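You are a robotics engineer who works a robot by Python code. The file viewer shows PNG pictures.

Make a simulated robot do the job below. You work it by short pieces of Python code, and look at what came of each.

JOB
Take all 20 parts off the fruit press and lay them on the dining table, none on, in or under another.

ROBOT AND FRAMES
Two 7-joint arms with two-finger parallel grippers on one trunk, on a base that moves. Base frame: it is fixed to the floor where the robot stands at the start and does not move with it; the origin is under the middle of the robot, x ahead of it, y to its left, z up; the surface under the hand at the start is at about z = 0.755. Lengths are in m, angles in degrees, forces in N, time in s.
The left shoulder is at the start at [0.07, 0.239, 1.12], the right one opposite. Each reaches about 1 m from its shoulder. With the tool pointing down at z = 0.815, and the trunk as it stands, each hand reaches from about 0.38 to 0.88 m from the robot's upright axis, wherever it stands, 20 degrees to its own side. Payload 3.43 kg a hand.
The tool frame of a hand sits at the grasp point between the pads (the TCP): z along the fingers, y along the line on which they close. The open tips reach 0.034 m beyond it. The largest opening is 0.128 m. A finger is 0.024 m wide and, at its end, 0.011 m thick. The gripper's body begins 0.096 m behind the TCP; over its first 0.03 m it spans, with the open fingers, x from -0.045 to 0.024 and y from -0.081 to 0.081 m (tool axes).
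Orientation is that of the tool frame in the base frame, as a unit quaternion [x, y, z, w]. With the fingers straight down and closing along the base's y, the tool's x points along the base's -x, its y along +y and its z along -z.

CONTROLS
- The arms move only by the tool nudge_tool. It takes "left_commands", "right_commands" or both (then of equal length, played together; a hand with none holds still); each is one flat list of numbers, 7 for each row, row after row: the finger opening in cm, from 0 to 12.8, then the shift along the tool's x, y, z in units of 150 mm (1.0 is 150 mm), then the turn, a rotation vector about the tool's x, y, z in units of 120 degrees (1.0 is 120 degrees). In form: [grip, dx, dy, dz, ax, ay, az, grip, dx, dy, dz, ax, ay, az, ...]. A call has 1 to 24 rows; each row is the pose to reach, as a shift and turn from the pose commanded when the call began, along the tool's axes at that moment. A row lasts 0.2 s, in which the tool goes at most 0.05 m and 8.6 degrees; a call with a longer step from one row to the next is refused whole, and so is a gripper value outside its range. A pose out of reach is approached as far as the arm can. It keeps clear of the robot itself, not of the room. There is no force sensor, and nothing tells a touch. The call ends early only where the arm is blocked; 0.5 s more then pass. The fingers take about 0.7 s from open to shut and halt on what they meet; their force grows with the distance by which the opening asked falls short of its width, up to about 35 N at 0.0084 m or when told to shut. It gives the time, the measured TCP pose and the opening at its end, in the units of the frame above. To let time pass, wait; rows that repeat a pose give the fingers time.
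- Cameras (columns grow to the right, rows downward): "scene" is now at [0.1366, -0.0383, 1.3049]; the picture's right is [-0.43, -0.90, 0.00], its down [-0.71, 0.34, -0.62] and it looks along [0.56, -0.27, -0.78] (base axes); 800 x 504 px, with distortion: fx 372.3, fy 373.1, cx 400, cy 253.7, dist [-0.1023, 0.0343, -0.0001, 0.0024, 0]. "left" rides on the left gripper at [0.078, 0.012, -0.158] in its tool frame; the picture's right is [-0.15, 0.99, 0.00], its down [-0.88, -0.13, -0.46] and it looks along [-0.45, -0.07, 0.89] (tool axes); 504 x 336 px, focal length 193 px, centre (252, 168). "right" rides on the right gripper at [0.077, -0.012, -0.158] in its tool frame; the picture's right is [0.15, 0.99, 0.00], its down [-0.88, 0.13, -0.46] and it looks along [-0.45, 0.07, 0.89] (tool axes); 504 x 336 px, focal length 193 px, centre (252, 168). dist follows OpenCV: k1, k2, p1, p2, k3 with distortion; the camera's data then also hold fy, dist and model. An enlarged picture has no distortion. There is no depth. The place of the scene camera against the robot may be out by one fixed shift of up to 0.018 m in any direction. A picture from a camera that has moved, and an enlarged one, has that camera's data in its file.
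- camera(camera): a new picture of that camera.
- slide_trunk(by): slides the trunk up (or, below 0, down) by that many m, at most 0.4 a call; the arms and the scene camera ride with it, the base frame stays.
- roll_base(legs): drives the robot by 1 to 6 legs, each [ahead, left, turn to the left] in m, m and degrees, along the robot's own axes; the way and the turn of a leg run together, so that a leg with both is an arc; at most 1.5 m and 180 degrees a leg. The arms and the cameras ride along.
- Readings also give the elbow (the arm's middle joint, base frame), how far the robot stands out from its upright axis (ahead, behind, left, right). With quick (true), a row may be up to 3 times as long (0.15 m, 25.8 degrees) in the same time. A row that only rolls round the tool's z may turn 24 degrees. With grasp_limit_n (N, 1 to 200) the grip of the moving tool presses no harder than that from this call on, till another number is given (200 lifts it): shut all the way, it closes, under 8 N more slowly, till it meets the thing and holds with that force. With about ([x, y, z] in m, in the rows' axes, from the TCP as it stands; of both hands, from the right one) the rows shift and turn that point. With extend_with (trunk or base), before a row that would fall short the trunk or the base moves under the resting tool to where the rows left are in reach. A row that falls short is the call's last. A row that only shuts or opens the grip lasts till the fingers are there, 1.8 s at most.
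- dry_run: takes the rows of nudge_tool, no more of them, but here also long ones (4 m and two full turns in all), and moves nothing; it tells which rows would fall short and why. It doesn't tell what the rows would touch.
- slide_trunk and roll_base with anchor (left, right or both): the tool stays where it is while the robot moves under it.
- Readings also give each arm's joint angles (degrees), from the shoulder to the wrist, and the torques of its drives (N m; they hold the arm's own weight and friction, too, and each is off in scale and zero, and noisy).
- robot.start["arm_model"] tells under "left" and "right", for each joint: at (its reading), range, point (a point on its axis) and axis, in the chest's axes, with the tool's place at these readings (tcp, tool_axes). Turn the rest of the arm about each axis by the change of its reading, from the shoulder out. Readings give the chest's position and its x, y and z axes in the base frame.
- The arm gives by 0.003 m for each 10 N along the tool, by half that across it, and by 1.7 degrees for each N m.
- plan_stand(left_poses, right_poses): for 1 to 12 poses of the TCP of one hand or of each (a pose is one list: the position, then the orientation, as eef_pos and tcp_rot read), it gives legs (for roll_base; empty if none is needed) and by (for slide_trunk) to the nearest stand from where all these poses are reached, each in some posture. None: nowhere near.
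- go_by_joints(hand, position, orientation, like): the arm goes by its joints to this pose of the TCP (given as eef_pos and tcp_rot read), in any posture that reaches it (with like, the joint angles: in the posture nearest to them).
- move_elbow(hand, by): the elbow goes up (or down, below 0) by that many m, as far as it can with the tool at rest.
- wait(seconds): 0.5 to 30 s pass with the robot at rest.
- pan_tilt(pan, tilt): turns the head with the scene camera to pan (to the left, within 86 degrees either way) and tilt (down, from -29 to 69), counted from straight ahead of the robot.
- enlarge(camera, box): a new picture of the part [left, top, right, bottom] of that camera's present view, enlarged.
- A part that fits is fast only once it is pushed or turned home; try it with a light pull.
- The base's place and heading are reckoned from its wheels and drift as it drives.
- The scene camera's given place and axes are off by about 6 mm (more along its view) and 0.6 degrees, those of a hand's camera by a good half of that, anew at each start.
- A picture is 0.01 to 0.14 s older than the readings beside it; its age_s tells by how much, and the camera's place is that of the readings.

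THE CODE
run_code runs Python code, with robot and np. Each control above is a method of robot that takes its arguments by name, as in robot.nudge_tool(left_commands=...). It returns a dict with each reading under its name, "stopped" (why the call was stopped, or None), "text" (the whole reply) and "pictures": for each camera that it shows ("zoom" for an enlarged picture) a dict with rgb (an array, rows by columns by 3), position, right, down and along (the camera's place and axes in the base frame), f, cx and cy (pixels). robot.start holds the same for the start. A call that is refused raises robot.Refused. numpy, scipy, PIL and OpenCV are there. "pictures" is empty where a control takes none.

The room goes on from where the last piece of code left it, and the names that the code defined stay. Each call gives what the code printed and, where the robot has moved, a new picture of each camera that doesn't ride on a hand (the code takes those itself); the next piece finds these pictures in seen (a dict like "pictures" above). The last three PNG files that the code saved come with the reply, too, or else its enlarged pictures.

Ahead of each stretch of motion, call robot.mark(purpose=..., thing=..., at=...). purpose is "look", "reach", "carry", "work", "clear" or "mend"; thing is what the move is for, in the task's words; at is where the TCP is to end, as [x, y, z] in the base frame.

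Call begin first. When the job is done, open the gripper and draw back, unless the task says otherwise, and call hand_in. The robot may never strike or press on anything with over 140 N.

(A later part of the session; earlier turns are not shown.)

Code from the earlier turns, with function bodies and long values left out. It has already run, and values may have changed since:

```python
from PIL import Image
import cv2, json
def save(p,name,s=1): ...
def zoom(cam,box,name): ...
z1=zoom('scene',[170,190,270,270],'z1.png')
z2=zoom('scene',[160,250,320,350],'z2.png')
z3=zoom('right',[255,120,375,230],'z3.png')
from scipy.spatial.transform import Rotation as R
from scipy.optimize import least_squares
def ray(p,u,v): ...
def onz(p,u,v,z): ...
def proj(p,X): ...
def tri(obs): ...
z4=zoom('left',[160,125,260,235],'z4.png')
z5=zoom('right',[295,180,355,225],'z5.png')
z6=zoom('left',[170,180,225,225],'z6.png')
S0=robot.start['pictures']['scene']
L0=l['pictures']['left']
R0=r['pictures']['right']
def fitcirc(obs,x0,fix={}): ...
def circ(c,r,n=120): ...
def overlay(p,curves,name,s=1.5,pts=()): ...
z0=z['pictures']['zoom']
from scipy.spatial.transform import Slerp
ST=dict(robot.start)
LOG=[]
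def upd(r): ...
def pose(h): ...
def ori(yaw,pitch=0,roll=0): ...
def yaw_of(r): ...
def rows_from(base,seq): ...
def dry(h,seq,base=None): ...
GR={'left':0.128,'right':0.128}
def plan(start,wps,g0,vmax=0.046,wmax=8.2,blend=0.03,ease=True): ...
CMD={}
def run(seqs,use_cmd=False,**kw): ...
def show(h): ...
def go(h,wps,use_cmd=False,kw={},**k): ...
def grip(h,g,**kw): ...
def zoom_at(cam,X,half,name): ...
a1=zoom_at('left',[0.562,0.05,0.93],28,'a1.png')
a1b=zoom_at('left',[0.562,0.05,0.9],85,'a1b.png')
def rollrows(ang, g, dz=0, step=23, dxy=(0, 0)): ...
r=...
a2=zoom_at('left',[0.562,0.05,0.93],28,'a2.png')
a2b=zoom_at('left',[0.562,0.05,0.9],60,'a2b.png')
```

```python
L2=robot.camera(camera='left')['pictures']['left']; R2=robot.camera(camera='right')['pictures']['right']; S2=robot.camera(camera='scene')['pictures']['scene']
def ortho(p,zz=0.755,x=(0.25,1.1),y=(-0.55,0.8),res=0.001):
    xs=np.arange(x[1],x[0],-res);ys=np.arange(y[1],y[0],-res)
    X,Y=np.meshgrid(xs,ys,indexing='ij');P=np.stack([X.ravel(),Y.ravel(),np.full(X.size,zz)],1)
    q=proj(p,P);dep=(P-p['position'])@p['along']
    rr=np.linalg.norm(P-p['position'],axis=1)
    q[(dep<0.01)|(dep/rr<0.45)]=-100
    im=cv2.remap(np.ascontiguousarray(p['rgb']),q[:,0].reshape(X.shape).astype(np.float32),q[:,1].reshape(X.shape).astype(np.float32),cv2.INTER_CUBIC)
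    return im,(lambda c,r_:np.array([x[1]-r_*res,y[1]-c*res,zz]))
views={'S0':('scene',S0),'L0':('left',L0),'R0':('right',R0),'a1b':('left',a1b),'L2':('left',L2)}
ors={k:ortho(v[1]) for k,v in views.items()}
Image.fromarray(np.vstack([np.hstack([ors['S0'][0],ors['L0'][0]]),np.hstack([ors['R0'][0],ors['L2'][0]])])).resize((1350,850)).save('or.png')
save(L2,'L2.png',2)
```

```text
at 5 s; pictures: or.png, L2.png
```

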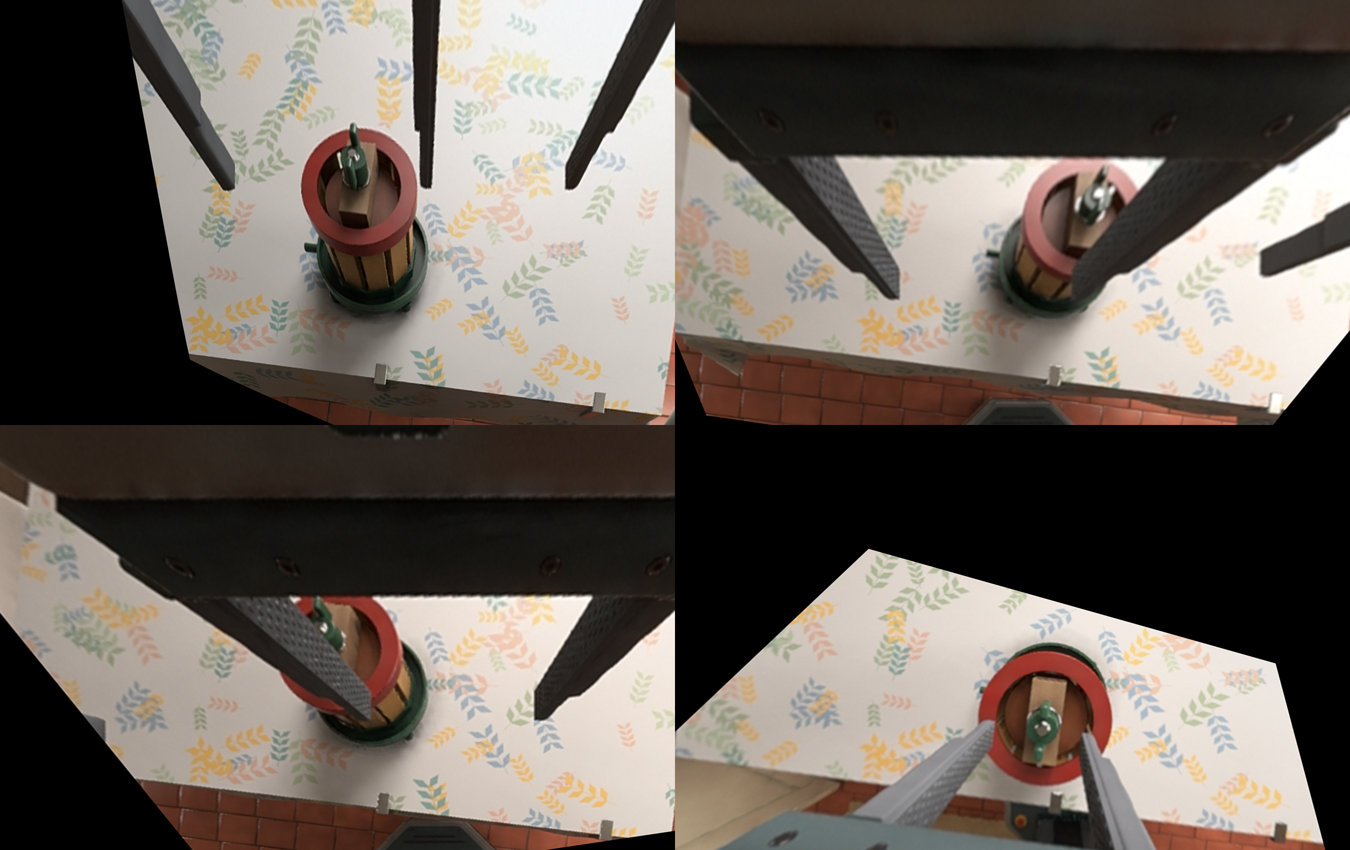

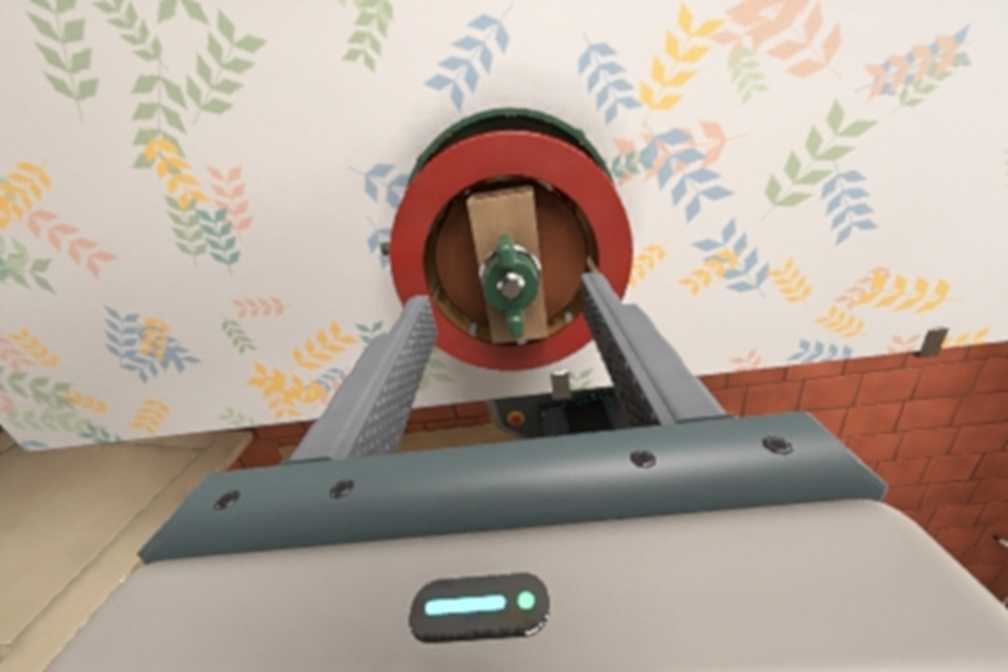

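```python
def feat(im):
    f=im.astype(np.float32)+1; s=f.sum(2,keepdims=True)
    c=f/s; g=np.dstack([(c[...,0]-c[...,2])*3,(c[...,1]-c[...,0])*3,np.log(s[...,0])*0.6]).astype(np.float32)
    return cv2.GaussianBlur(g,(0,0),1.2)-cv2.GaussianBlur(g,(0,0),12)
def match(pa,pb,thr=0.85,**k):
    (ia,fa),(ib,fb)=ortho(pa,**k),ortho(pb,**k);A,B=feat(ia),feat(ib);out=[];h=26;m=22
    ga=ia.max(2);gb=ib.max(2)
    for r_ in range(h+m,A.shape[0]-h-m,26):
        for c in range(h+m,A.shape[1]-h-m,26):
            if ga[r_-h:r_+h+1,c-h:c+h+1].min()<75 or gb[r_-h:r_+h+1,c-h:c+h+1].min()<75: continue
            T=A[r_-h:r_+h+1,c-h:c+h+1]
            if T[8:-8,8:-8].std()<0.03: continue
            X=fa(c,r_)
            if X[0]<0.36+0.12*X[1]: continue
            M=cv2.matchTemplate(B[r_-h-m:r_+h+m+1,c-h-m:c+h+m+1],T,cv2.TM_CCOEFF_NORMED)
            _,mx,_,(j,i)=cv2.minMaxLoc(M)
            if mx<thr or min(i,j)<1 or max(i,j)>2*m-1: continue
            dx=0.5*(M[i,j-1]-M[i,j+1])/(M[i,j-1]-2*mx+M[i,j+1]);dy=0.5*(M[i-1,j]-M[i+1,j])/(M[i-1,j]-2*mx+M[i+1,j])
            out.append((proj(pa,X)[0],proj(pb,fb(c+j-m+dx,r_+i-m+dy))[0]))
    return out
def corr(p,e):
    M=np.stack([p['right'],p['down'],p['along']],1);q=dict(p)
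    q['position']=np.array(p['position'])+M@e[:3];M2=M@R.from_rotvec(e[3:]).as_matrix()
    q['right'],q['down'],q['along']=M2.T;return q
def rays(p,uv):
    uv=np.asarray(uv,float)
    x=(uv[:,0]-p['cx'])/p['f'];y=(uv[:,1]-p['cy'])/p.get('fy',p['f'])
    if 'dist' in p:
        K=np.array([[p['f'],0,p['cx']],[0,p.get('fy',p['f']),p['cy']],[0,0,1]])
        x,y=cv2.undistortPoints(uv[:,None,:],K,np.array(p['dist'],float))[:,0].T
    return np.stack([x,y,np.ones_like(x)],1)
def hit(p,d,zz):
    D=d@np.stack([p['right'],p['down'],p['along']]);return p['position']+D*((zz-p['position'][2])/D[:,2])[:,None]
views['S2']=('scene',S2)
PAIRS=[]
import itertools
def addpair(a,b):
    m=match(views[a][1],views[b][1])
    if len(m)>=4: PAIRS.append((a,b,rays(views[a][1],[x[0] for x in m]),rays(views[b][1],[x[1] for x in m])))
    print(a,b,len(m))
for a,b in itertools.combinations(['S0','L0','R0','a1b','L2'],2): addpair(a,b)
views.update(a1=('left',a1),a2=('left',a2),z1=('scene',z1),z5=('right',z5),z6=('left',z6))
PTS=[[('a1',258.5,214.5),('a2',266,228),('z1',331,169),('z5',278,211),('z6',225,237)]]
def solve():
    keys=list(views);ci={'scene':0,'left':6,'right':12}
    def cams(v): return {k:corr(corr(views[k][1],v[ci[views[k][0]]:ci[views[k][0]]+6]),v[19+6*i:25+6*i]) for i,k in enumerate(keys)}
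    def res(v):
        c=cams(v);out=[]
        for a,b,da,db in PAIRS:
            out.append(((hit(c[a],da,v[18])-hit(c[b],db,v[18]))[:,:2]/0.001).ravel())
        for o in PTS:
            X,_=tri([(c[k],u,w) for k,u,w in o])
            for k,u,w in o:
                oo,d=ray(c[k],u,w);out.append(np.cross(d,X-oo)/0.0003)
        out.append(v[:18]/np.array([.012]*3+[.01]*3+([.003]*3+[.006]*3)*2))
        out.append([(v[18]-0.755)/0.003]);out.append(v[19:]/np.tile([.0004]*3+[.0015]*3,len(keys)))
        return np.concatenate(out)
    v0=np.zeros(19+6*len(keys));v0[18]=0.755
    s=least_squares(res,v0,loss='soft_l1',x_scale=0.001)
    cov=np.linalg.inv(s.jac.T@s.jac)
    print('rms',np.sqrt(np.mean(s.fun**2)),'table',s.x[18],'+-',np.sqrt(cov[18,18]))
    for k,i in ci.items(): print(k,s.x[i:i+3],np.degrees(s.x[i+3:i+6]),'+-',np.sqrt(np.diag(cov))[i:i+3])
    c=cams(s.x)
    for o in PTS: print(tri([(c[k],u,w) for k,u,w in o]))
    return {k:s.x[i:i+6] for k,i in ci.items()},c
E,CC=solve()
```

```text
S0 L0 97
S0 R0 135
S0 a1b 20
S0 L2 102
L0 R0 85
L0 a1b 1
L0 L2 84
R0 a1b 11
R0 L2 96
a1b L2 13
rms 0.999661214530849 table 0.7545380217245282 +- 0.0021630420734830465
scene [ 0.0033 -0.0097 -0.0093] [-0.6661 -0.0255 -0.6205] +- [0.0013 0.0016 0.0021]
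left [ 0.0004 -0.0014 -0.001 ] [ 0.1219 -0.2484 -0.5409] +- [0.0005 0.001  0.0019]
right [0.0026 0.0051 0.0022] [0.1042 0.0232 0.041 ] +- [0.0009 0.0013 0.002 ]
(array([0.5606, 0.0497, 0.954 ]), array([0.0001, 0.0001, 0.0001, 0.0001, 0.0001]))
at 5 s; pictures: none, as the robot has not moved
```

```python
def K_(p,cam): return corr(p,E[cam])
A1,A2,Z1,Z5,Z6=[CC[k] for k in('a1','a2','z1','z5','z6')]
A1b=CC['a1b'];A2b=K_(a2b,'left');Z0=K_(z0,'scene');Z2=K_(z2,'scene');Z3=K_(z3,'right');Z4=K_(z4,'left')
print('hubtop',tri([(A1,259,204),(A2,267.5,217),(Z1,342,183)]))
for o in [[(A1b,211,108),(A2b,309,280),(Z1,483,399)],[(A1b,274,99),(A2b,232,288),(Z1,293,440),(Z6,297,29)],[(A1b,290,242),(A2b,200,90),(Z1,295,129),(Z6,340,300)],[(A1b,236,248),(A2b,289,76),(Z1,467,96),(Z5,100,264)]]:
    print(tri(o))
print('near wing top',tri([(Z1,319,213),(Z6,207,191),(A1,241,118)]))
print('far wing top',tri([(Z1,319,77),(Z6,233,316),(Z5,243,297),(A2,252,130)]))
C=np.array([0.5606,0.0497])
cur=[circ([*C,0.912],0.0835),circ([*C,0.912],0.06),circ([*C,0.893],0.0835),circ([*C,0.885],0.058),circ([*C,0.949],0.017),circ([*C,0.927],0.0205)]
overlay(Z1,cur,'o1.png');overlay(A2b,cur,'o2.png',2);overlay(A1,cur,'o3.png',2)
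```

```text
hubtop (array([0.5608, 0.0494, 0.9487]), array([0.0005, 0.0003, 0.0003]))
(array([0.5083, 0.0361, 0.9252]), array([0.0005, 0.0004, 0.0005]))
(array([0.5138, 0.0754, 0.9252]), array([0.0002, 0.0005, 0.0007, 0.0002]))
(array([0.612 , 0.0631, 0.9247]), array([0.0007, 0.0011, 0.    , 0.0005]))
(array([0.6069, 0.0237, 0.9247]), array([0.0003, 0.0005, 0.0003, 0.0003]))
near wing top (array([0.5396, 0.0522, 0.9608]), array([0.0006, 0.0005, 0.0004]))
far wing top (array([0.5831, 0.0467, 0.9606]), array([0.0002, 0.0009, 0.001 , 0.0008]))
at 5 s; pictures: o1.png, o2.png, o3.png
```

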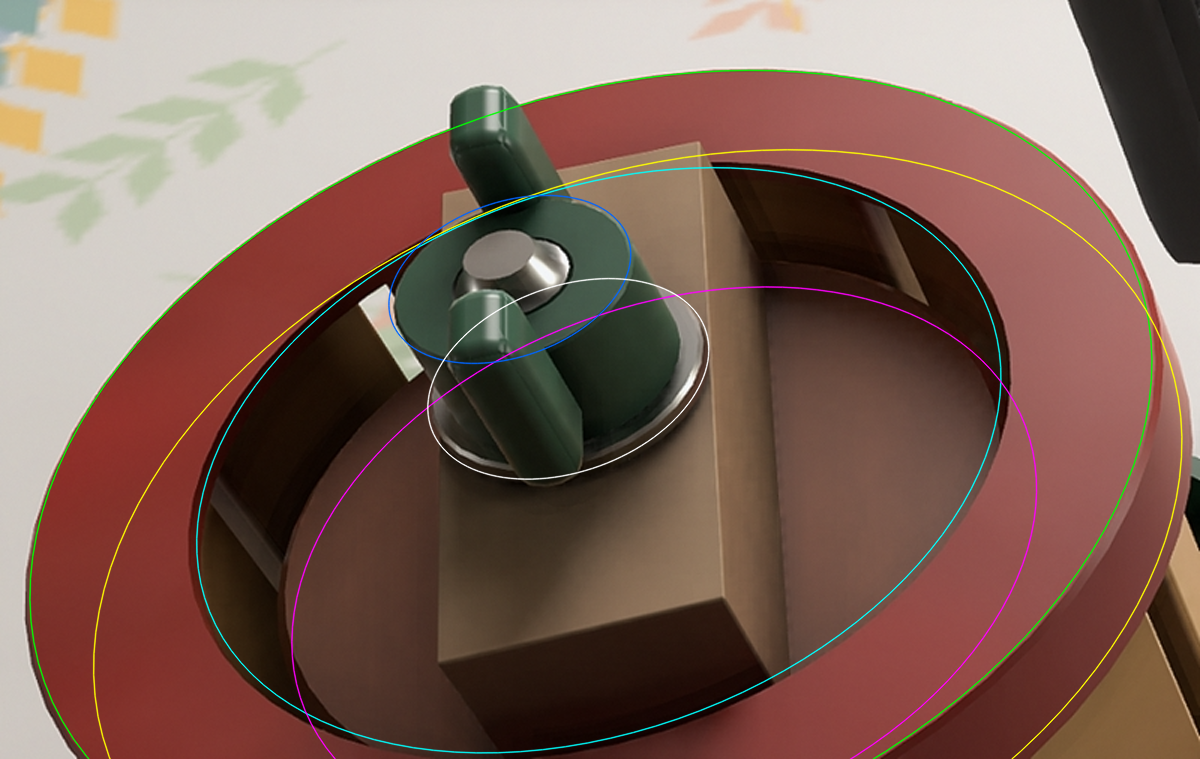

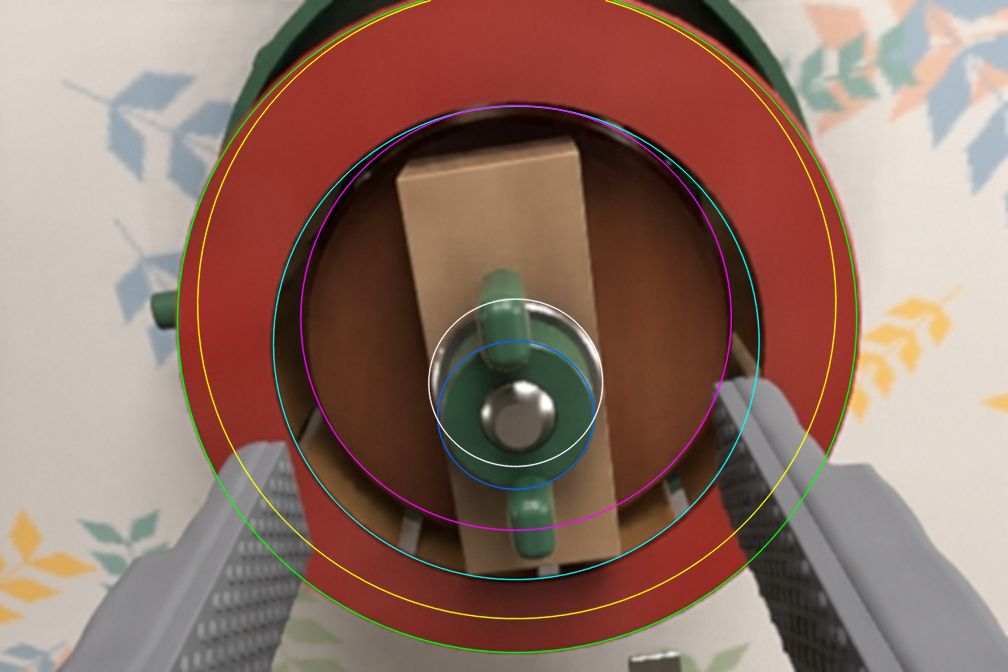

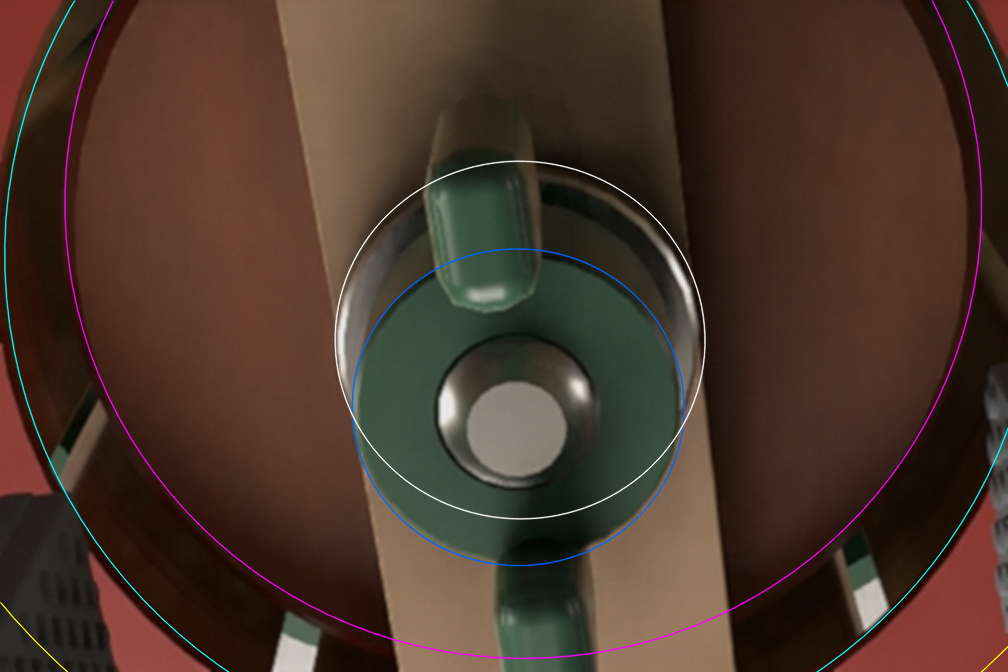

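```python
robot.mark(purpose='reach',thing='wing nut',at=[*C,0.968])
go('left',[dict(p=[*C,0.968],r=ori(-214),g=0.056,v=0.02)])
grip('left',0.0)
b0=zoom_at('scene',[*C,0.9],60,'b0.png')
robot.mark(purpose='work',thing='wing nut',at=[*C,0.9685])
r=upd(robot.nudge_tool(left_commands=rollrows(30,0,dz=0.0003,step=10)));show('left')
b1=zoom_at('scene',[*C,0.9],60,'b1.png')
b2=zoom_at('left',[*C,0.93],45,'b2.png')
```

```text
left t 6.6 [0.5618 0.0486 0.9685] yaw 146.4 zt [ 0. -0. -1.] w 0.0559 q [94.9, 22.6, -83.0, 103.8, 96.3, -97.6, -131.8] tau [24.55, -0.84, 7.33, -0.86, 0.17, 0.09, 0.06]
left t 7.3 [0.5603 0.049  0.9681] yaw 146.4 zt [ 0.002 -0.001 -1.   ] w 0.0316 q [94.8, 22.7, -82.9, 103.9, 96.2, -97.4, -131.7] tau [24.86, 0.56, 7.51, -1.36, -0.23, -0.36, 0.03]
left t 8.6 [0.5604 0.0494 0.969 ] yaw 175.9 zt [-0.    -0.002 -1.   ] w 0.0311 q [96.5, 22.8, -84.6, 103.6, 97.5, -96.1, -102.6] tau [24.8, 0.28, 8.09, -2.76, -0.09, -0.07, -0.02]
at 9 s; pictures: scene, b0.png, b1.png, b2.png
```

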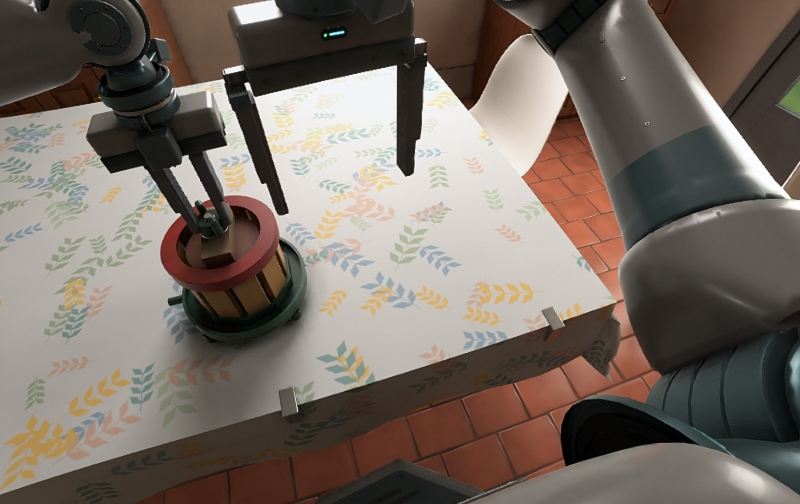

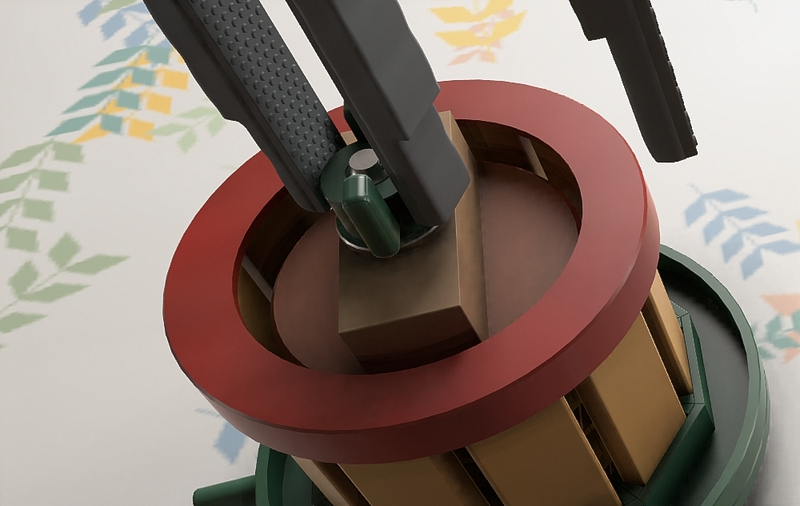

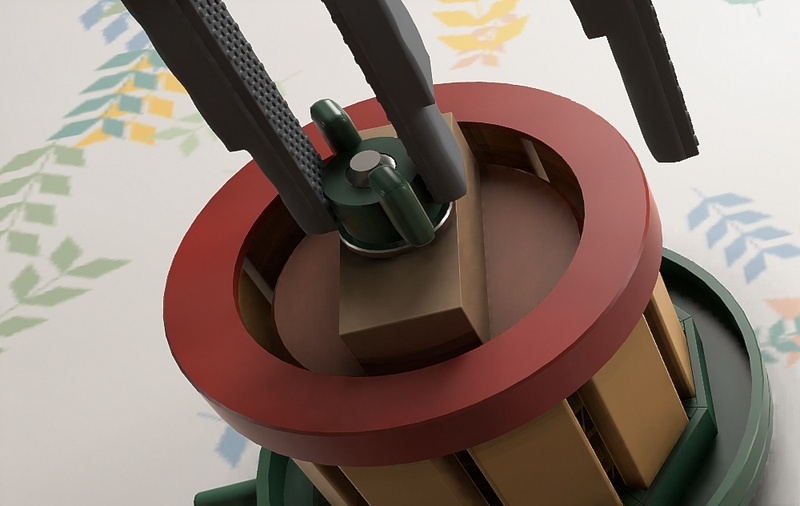

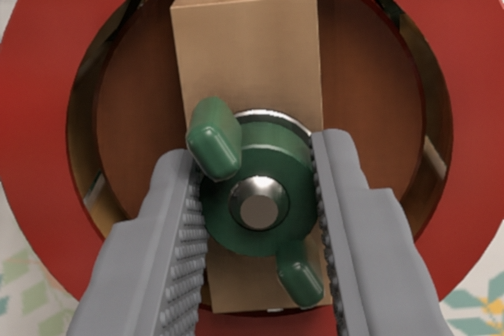

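```python
robot.mark(purpose='work',thing='wing nut',at=[*C,0.972])
r=upd(robot.nudge_tool(left_commands=rollrows(265,0,dz=0.003,step=21)));show('left');print(r['stopped'],[x for x in r['text'].split('\n') if 'allow' in x or 'short' in x])
b1=zoom_at('scene',[*C,0.935],42,'b1.png')
b2=zoom_at('left',[*C,0.94],30,'b2.png')
```

```text
left t 12.0 [0.5592 0.0465 0.9716] yaw 81.4 zt [-0.002 -0.001 -1.   ] w 0.0309 q [109.0, 22.1, -101.1, 103.6, 106.2, -82.3, 160.1] tau [25.48, 0.55, 5.93, -4.89, -1.09, -0.72, 0.14]
None ["left joints allow a turn about the tool's z of: [330.0, -10.0]"]
at 12 s; pictures: scene, b1.png, b2.png
```

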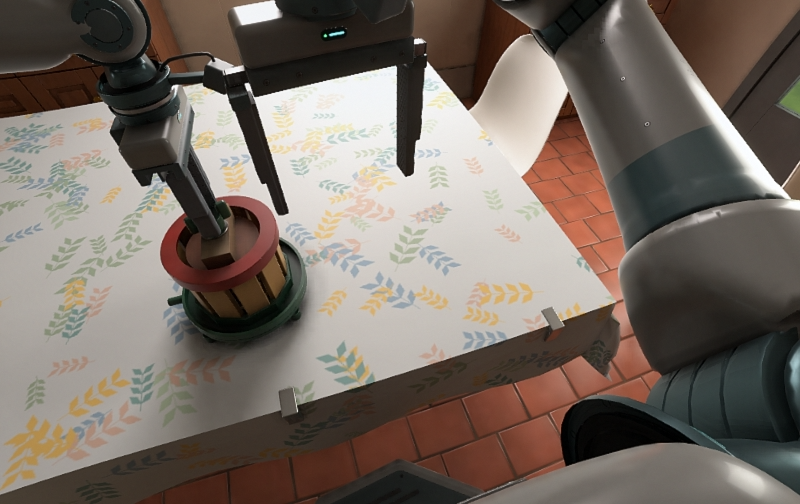

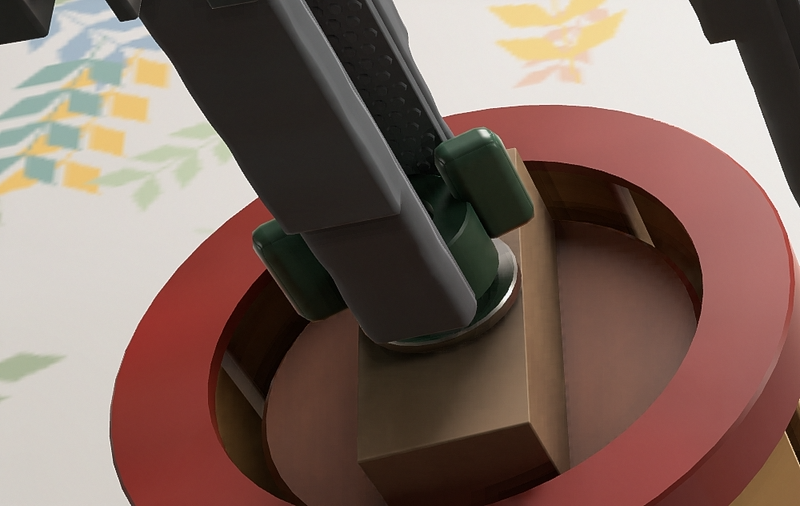

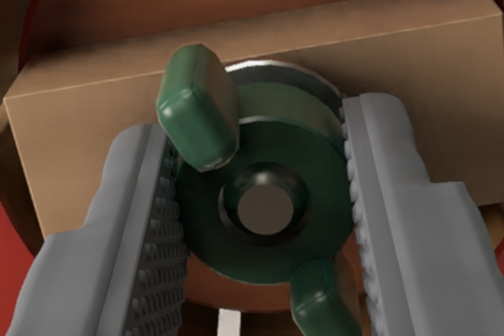

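```python
B1,B2=K_(b1,'scene'),K_(b2,'left')
print('spindle',onz(B2,265.5,208,0.954))
print('wing R',tri([(B1,470,143),(B2,195,120)]),'wing L',tri([(B1,272,235),(B2,320,300)]))
print('blk',onz(B1,358,459,0.925),onz(B1,529,422,0.925),onz(B2,5,98,0.925),onz(B2,500,14,0.925))
for zz in(0.951,0.952,0.953,0.954):print(zz,onz(B2,265,204,zz))
print(ST['chest position'],ST['chest axes'],ST['robot x, y, heading'])
```

```text
spindle [0.5593 0.0491 0.954 ]
wing R (array([0.5644, 0.0262, 0.9648]), array([0.0001, 0.0001])) wing L (array([0.555 , 0.0708, 0.96  ]), array([0.0035, 0.0035]))
blk [0.5133 0.0743 0.925 ] [0.5078 0.0354 0.925 ] [0.6059 0.024  0.925 ] [0.5083 0.0355 0.925 ]
0.951 [0.5595 0.0496 0.951 ]
0.952 [0.5594 0.0492 0.952 ]
0.953 [0.5592 0.0488 0.953 ]
0.954 [0.5591 0.0483 0.954 ]
[0.0038, -0.001, 1.1172] [[1.0, -0.0001, -0.0038], [0.0001, 1.0, 0.0009], [0.0038, -0.0009, 1.0]] [-0.0, -0.0008, -0.2]
at 12 s; pictures: none, as the robot has not moved
```

```python
def rollto(h,p,dyaw,g,pre=None,step=22.5,**kw):
    p0,r0=pose(h);d=r0.inv().apply(np.array(p)-p0)
    rows=([pre*100,0,0,0,0,0,0] if pre is not None else [])+rollrows(dyaw,g,dz=-d[2],dxy=d[:2],step=step)
    r=upd(robot.nudge_tool(**{h+'_commands':rows},**kw));GR[h]=g;show(h)
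    if r['stopped'] or 'short' in r['text']: print(r['text']);raise RuntimeError
    return r
C=np.array([0.560,0.0494])
robot.mark(purpose='reach',thing='wing nut',at=[*C,0.972])
grip('left',0.08)
rollto('left',[*C,0.972],-323,0.08)
b2=zoom_at('left',[*C,0.94],30,'b2.png');B2=K_(b2,'left')
b1=zoom_at('scene',[*C,0.935],42,'b1.png')
```

```text
left t 12.7 [0.5603 0.049  0.9727] yaw 81.1 zt [ 0.001 -0.002 -1.   ] w 0.0797 q [109.0, 22.2, -101.1, 103.5, 106.1, -82.5, 159.6] tau [23.97, -1.91, 7.2, -2.78, 0.23, 0.04, 0.06]
left t 16.5 [0.5611 0.0489 0.9707] yaw 118.0 zt [-0.002  0.001 -1.   ] w 0.0797 q [94.1, 22.6, -81.7, 103.8, 95.9, -98.6, -160.1] tau [24.56, -1.95, 7.68, -1.38, 0.35, -0.01, 0.08]
at 16 s; pictures: scene, b2.png, b1.png
```

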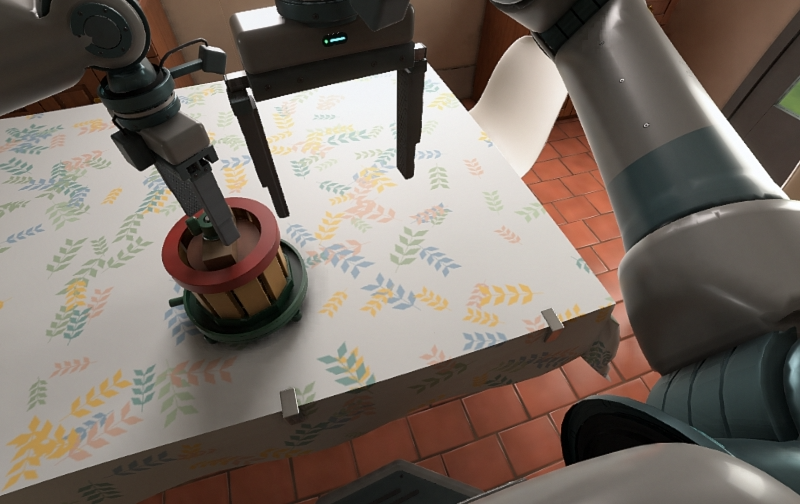

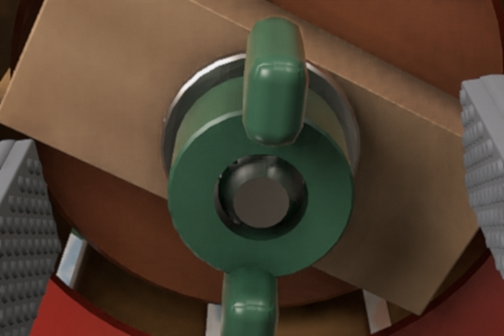

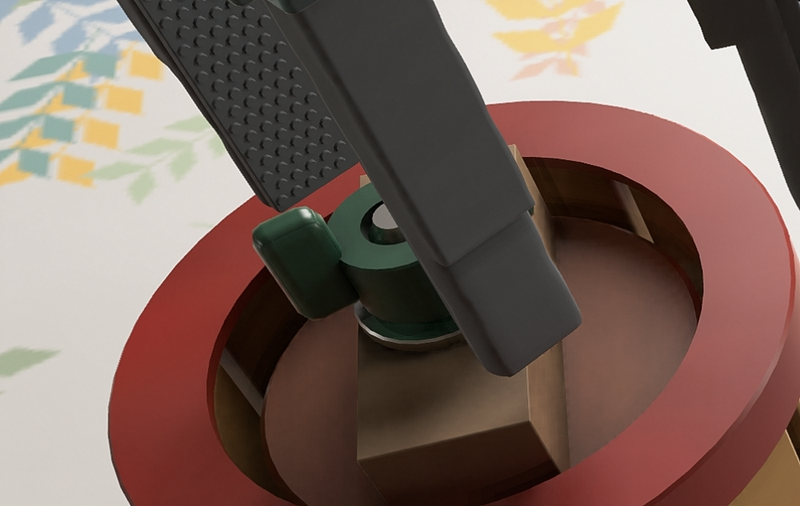

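```python
robot.mark(purpose='work',thing='wing nut',at=[*C,0.9755])
rollto('left',[*C,0.9755],328,0.0,pre=0.0,step=21)
b2=zoom_at('left',[*C,0.945],30,'b2.png');B2=K_(b2,'left')
b1=zoom_at('scene',[*C,0.94],42,'b1.png');B1=K_(b1,'scene')
```

```text
left t 21.1 [0.5592 0.0473 0.9745] yaw 86.1 zt [ 0.001  0.001 -1.   ] w 0.0311 q [109.2, 22.2, -101.0, 103.9, 106.2, -82.4, 165.1] tau [25.57, 1.09, 6.29, -3.01, 0.13, -1.21, 0.14]
at 21 s; pictures: scene, b2.png, b1.png
```

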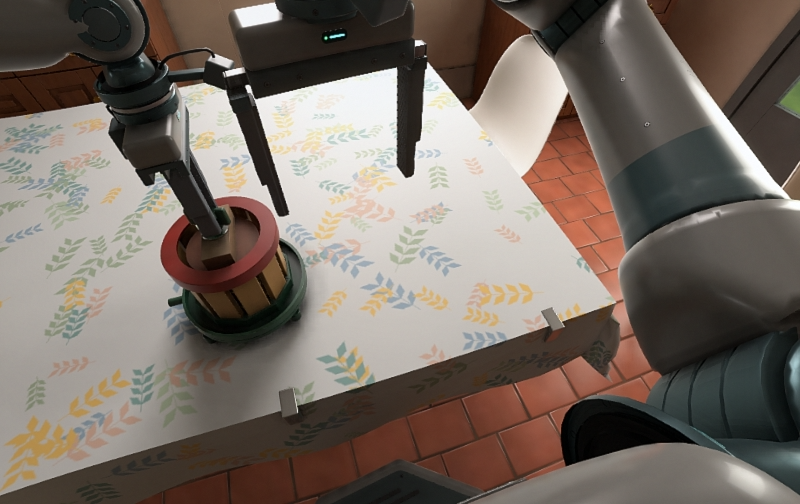

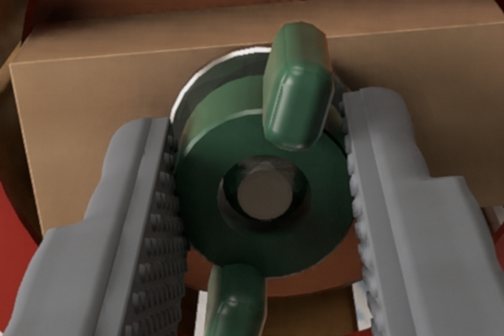

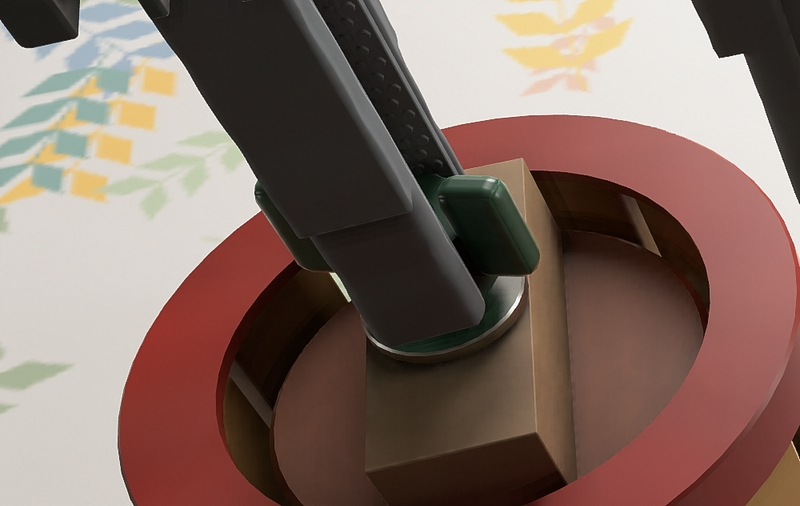

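```python
X,e=tri([(B1,475,187),(B2,300,105)]);print('wing',X,e,np.degrees(np.arctan2(*(X[:2]-C)[::-1])))
a=onz(B2,295,147,X[2]);b=onz(B2,235,305,X[2]);print(a,b,np.degrees(np.arctan2(*(b-a)[1::-1])))
print('spindle',onz(B2,265.5,193,0.954))
print('hub r',[ (zz,np.linalg.norm(onz(B2,175,195,zz)-onz(B2,357,190,zz))/2) for zz in(0.955,0.96)])
```

```text
wing [0.5485 0.0277 0.9687] [0.0001 0.0001] -117.87569007302122
[0.5507 0.0346 0.9687] [0.5666 0.0616 0.9687] 59.472248220524534
spindle [0.5584 0.0481 0.954 ]
hub r [(0.955, np.float64(0.01635418317302617)), (0.96, np.float64(0.015894091711981733))]
at 21 s; pictures: none, as the robot has not moved
```

```python
C=np.array([0.5598,0.0492])
robot.mark(purpose='reach',thing='wing nut',at=[*C,0.976])
grip('left',0.08)
rollto('left',[*C,0.977],-209-86,0.08)
b3=zoom_at('left',[*C,0.945],30,'b3.png');B3=K_(b3,'left')
print('spindle',onz(B3,262,195,0.954))
```

```text
left t 22.0 [0.5589 0.0496 0.9752] yaw 86.2 zt [ 0.     0.003 -1.   ] w 0.08 q [109.3, 22.4, -101.1, 103.9, 106.3, -82.6, 165.1] tau [24.44, -1.73, 7.46, -2.9, 0.25, 0.0, 0.02]
left t 25.7 [0.5606 0.0498 0.9765] yaw 151.0 zt [ 0.005 -0.003 -1.   ] w 0.08 q [95.2, 22.7, -82.4, 103.9, 96.6, -97.9, -127.0] tau [24.39, -1.99, 7.38, -1.54, 0.3, 0.0, 0.08]
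spindle [0.5602 0.048  0.954 ]
at 26 s; pictures: scene, b3.png
```

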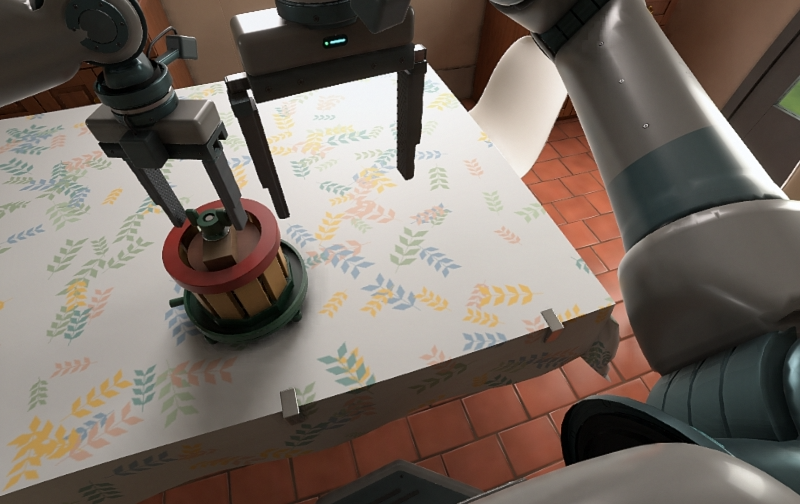

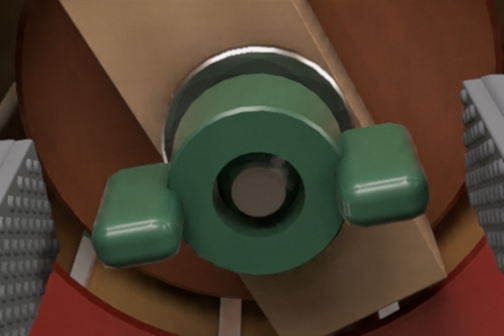

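```python
robot.mark(purpose='work',thing='wing nut',at=[*C,0.982])
rollto('left',[*C,0.9818],295,0.0,pre=0.0,step=21)
b2=zoom_at('left',[*C,0.95],30,'b2.png');B2=K_(b2,'left')
b1=zoom_at('scene',[*C,0.94],42,'b1.png');B1=K_(b1,'scene')
```

```text
left t 30.0 [0.5588 0.0488 0.9795] yaw 86.6 zt [-0.002 -0.004 -1.   ] w 0.0594 q [110.1, 22.2, -101.5, 103.7, 107.2, -82.1, 164.9] tau [27.07, 0.5, 7.89, -4.02, -0.15, -0.44, 0.19]
at 30 s; pictures: scene, b2.png, b1.png
```

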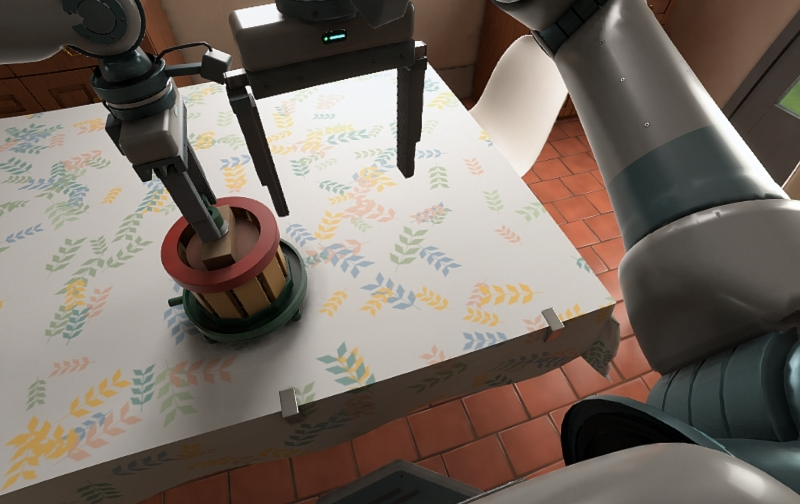

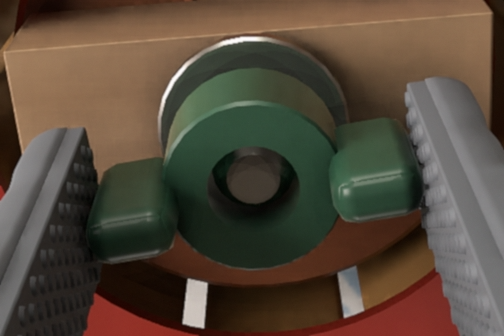

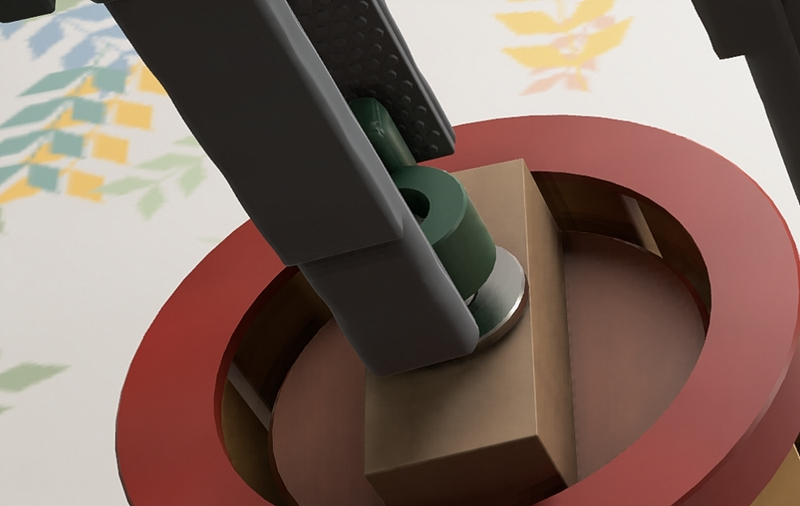

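```python
robot.mark(purpose='reach',thing='wing nut',at=[*C,0.979])
grip('left',0.08)
rollto('left',[*C,0.979],-211-86.5,0.08)
z_=pose('left')[0][2]
robot.mark(purpose='work',thing='wing nut',at=[*C,0.984])
rollto('left',[*C,z_+0.005],297,0.0,pre=0.0,step=21);print('rise',pose('left')[0][2]-z_)
b2=zoom_at('left',[*C,0.95],30,'b2.png');B2=K_(b2,'left')
b1=zoom_at('scene',[*C,0.94],42,'b1.png');B1=K_(b1,'scene')
```

```text
left t 30.7 [0.5599 0.0495 0.9825] yaw 86.1 zt [-0.003 -0.003 -1.   ] w 0.0805 q [110.1, 22.2, -101.3, 103.3, 107.4, -82.4, 164.2] tau [23.76, -1.05, 7.25, -2.7, 0.21, 0.14, 0.06]
left t 34.3 [0.5602 0.0491 0.978 ] yaw 148.6 zt [ 0.002 -0.001 -1.   ] w 0.0805 q [95.2, 22.5, -81.7, 103.7, 96.9, -98.7, -129.4] tau [24.98, -1.9, 7.4, -1.51, 0.18, 0.03, 0.04]
left t 38.7 [0.5589 0.0493 0.982 ] yaw 85.9 zt [ 0.001 -0.001 -1.   ] w 0.0311 q [110.1, 22.2, -101.1, 103.6, 107.1, -82.7, 164.5] tau [26.56, -2.09, 9.39, -3.05, 0.64, 0.3, 0.13]
rise 0.0040000000000000036
at 39 s; pictures: scene, b2.png, b1.png
```

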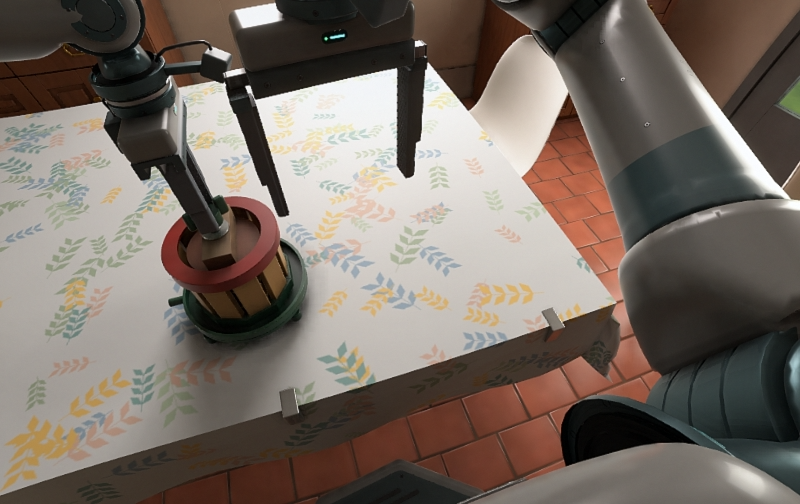

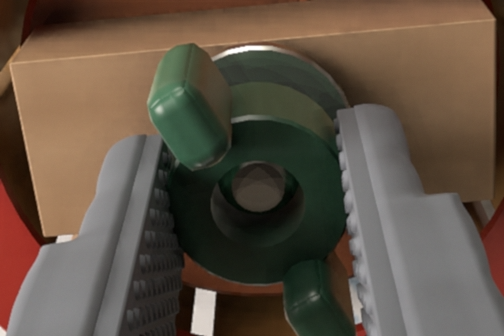

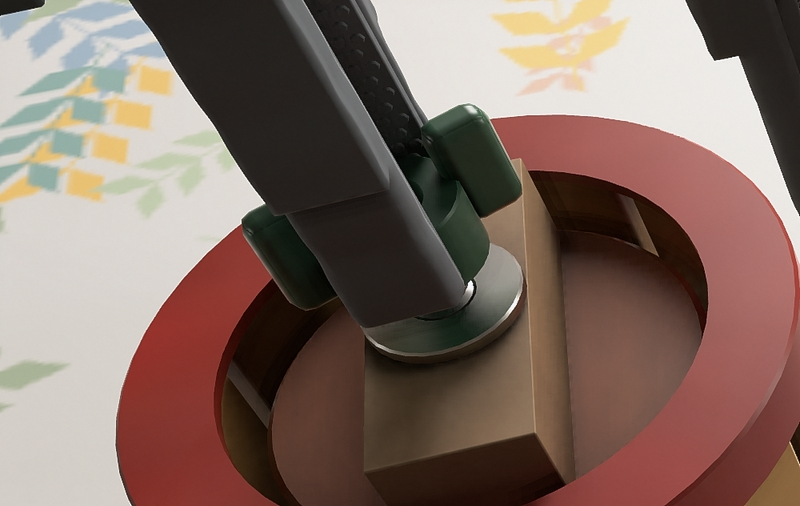

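```python
robot.mark(purpose='reach',thing='wing nut',at=[*C,0.982])
grip('left',0.08)
rollto('left',[*C,0.9825],-329,0.08)
z_=pose('left')[0][2]
robot.mark(purpose='work',thing='wing nut',at=[*C,0.988])
rollto('left',[*C,z_+0.0058],329,0.0,pre=0.0,step=21);print('rise',pose('left')[0][2]-z_)
b2=zoom_at('left',[*C,0.955],30,'b2.png');B2=K_(b2,'left')
b1=zoom_at('scene',[*C,0.94],42,'b1.png');B1=K_(b1,'scene')
```

```text
left t 39.5 [0.5589 0.0482 0.9835] yaw 85.9 zt [ 0.005 -0.006 -1.   ] w 0.0801 q [110.2, 22.2, -101.0, 103.8, 106.9, -82.5, 164.6] tau [23.91, -1.13, 7.0, -2.67, 0.19, 0.14, 0.12]
left t 43.3 [0.559  0.0506 0.9835] yaw 116.8 zt [ 0.002 -0.001 -1.   ] w 0.0801 q [94.0, 22.6, -79.7, 103.7, 96.3, -100.3, -161.2] tau [24.65, -1.88, 7.48, -1.24, 0.3, 0.03, 0.08]
left t 48.2 [0.5591 0.0492 0.9869] yaw 86.0 zt [-0.001  0.004 -1.   ] w 0.033 q [110.8, 21.9, -101.3, 102.9, 108.0, -83.0, 164.0] tau [25.51, -1.54, 7.99, -3.73, -0.28, 0.81, 0.09]
rise 0.0033999999999999586
at 48 s; pictures: scene, b2.png, b1.png
```

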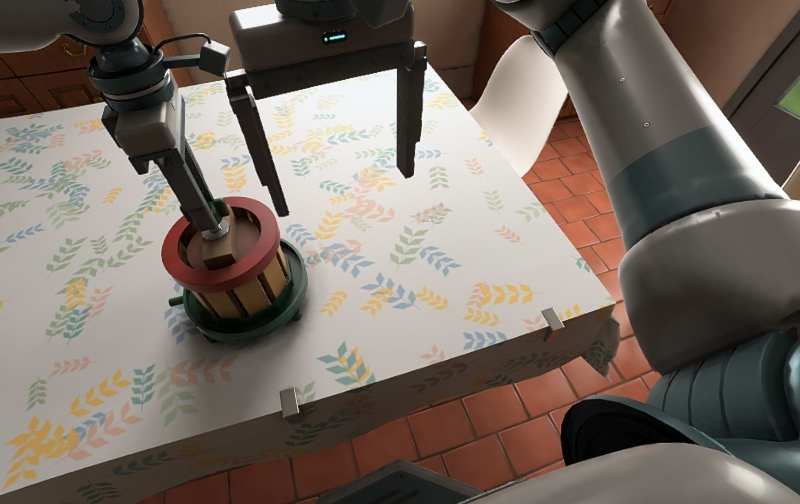

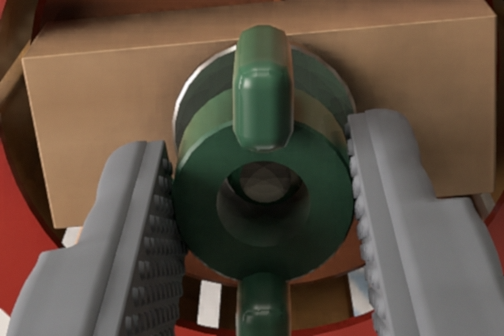

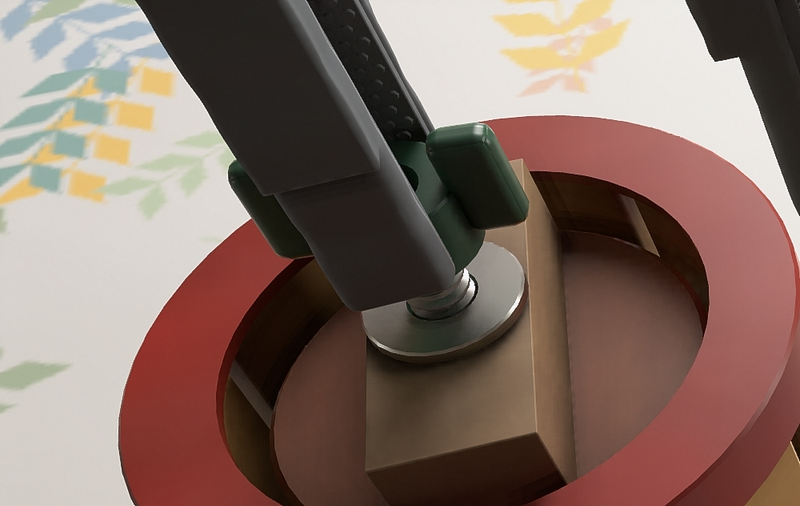

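```python
robot.mark(purpose='work',thing='wing nut',at=[*C,0.989])
z_=pose('left')[0][2]
r=upd(robot.nudge_tool(left_commands=[0,0,0,-0.002/0.15,0,0,0]));show('left');print('rise',pose('left')[0][2]-z_)
b1=zoom_at('scene',[*C,0.94],42,'b1.png');B1=K_(b1,'scene')
```

```text
left t 48.6 [0.5604 0.0495 0.9888] yaw 86.2 zt [ 0.     0.006 -1.   ] w 0.033 q [110.8, 21.9, -101.3, 103.0, 108.0, -83.0, 164.2] tau [26.37, -1.12, 9.01, -3.96, -0.12, 0.55, 0.03]
rise 0.0019000000000000128
at 49 s; pictures: scene, b1.png
```

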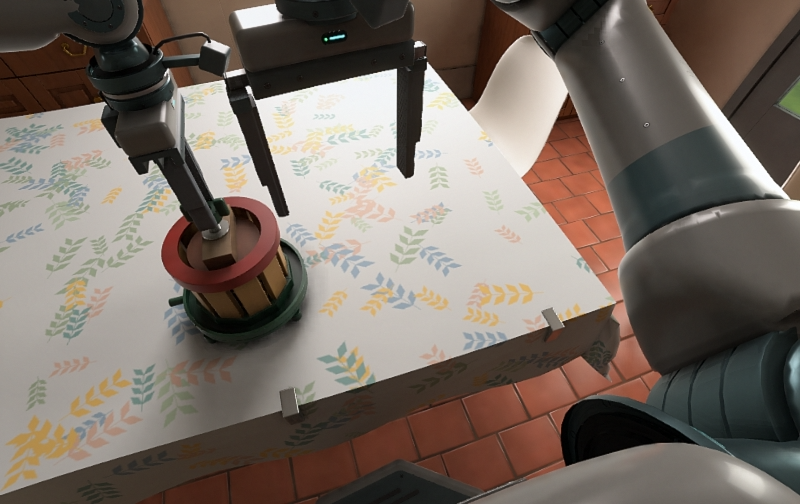

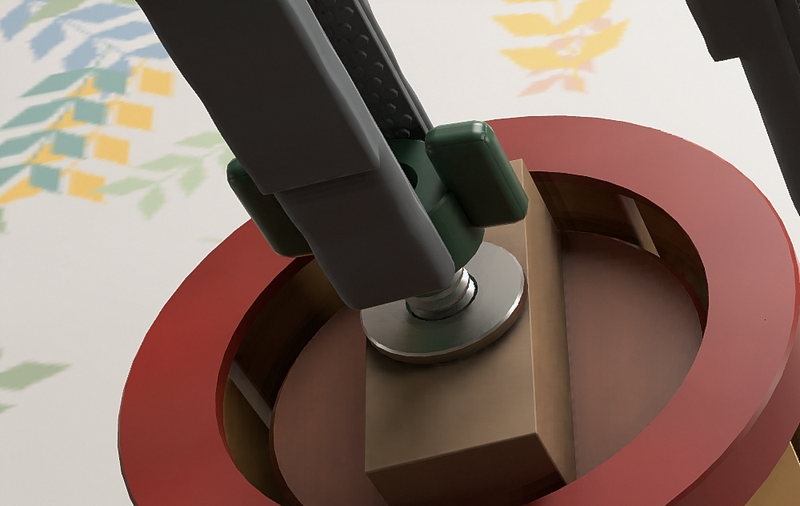

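```python
robot.mark(purpose='reach',thing='wing nut',at=[*C,0.987])
grip('left',0.082)
rollto('left',[*C,0.987],-278,0.082)
b3=zoom_at('left',[*C,0.955],30,'b3.png');B3=K_(b3,'left')
z_=pose('left')[0][2]
robot.mark(purpose='work',thing='wing nut',at=[*C,0.992])
rollto('left',[*C,z_+0.006],280,0.0,pre=0.0,step=21);print('rise',pose('left')[0][2]-z_)
b2=zoom_at('left',[*C,0.955],30,'b2.png');B2=K_(b2,'left')
b1=zoom_at('scene',[*C,0.94],42,'b1.png');B1=K_(b1,'scene')
```

```text
left t 49.6 [0.5599 0.0487 0.991 ] yaw 85.5 zt [ 0.007 -0.002 -1.   ] w 0.0817 q [111.0, 22.1, -101.0, 103.4, 107.7, -82.8, 164.0] tau [24.35, -1.15, 7.54, -2.91, 0.28, 0.02, 0.05]
left t 53.0 [0.5602 0.0495 0.987 ] yaw 167.6 zt [ 0.002 -0.    -1.   ] w 0.0817 q [95.7, 22.4, -81.6, 103.1, 97.4, -99.0, -110.7] tau [24.28, -1.69, 7.61, -1.18, 0.19, 0.13, 0.1]
left t 57.1 [0.5604 0.0488 0.9928] yaw 88.1 zt [ 0.007 -0.002 -1.   ] w 0.0594 q [111.4, 22.1, -101.5, 103.2, 108.2, -82.3, 165.9] tau [24.73, -1.08, 6.72, -3.69, -0.07, -0.34, 0.07]
rise 0.005800000000000027
at 57 s; pictures: scene, b3.png, b2.png, b1.png
```

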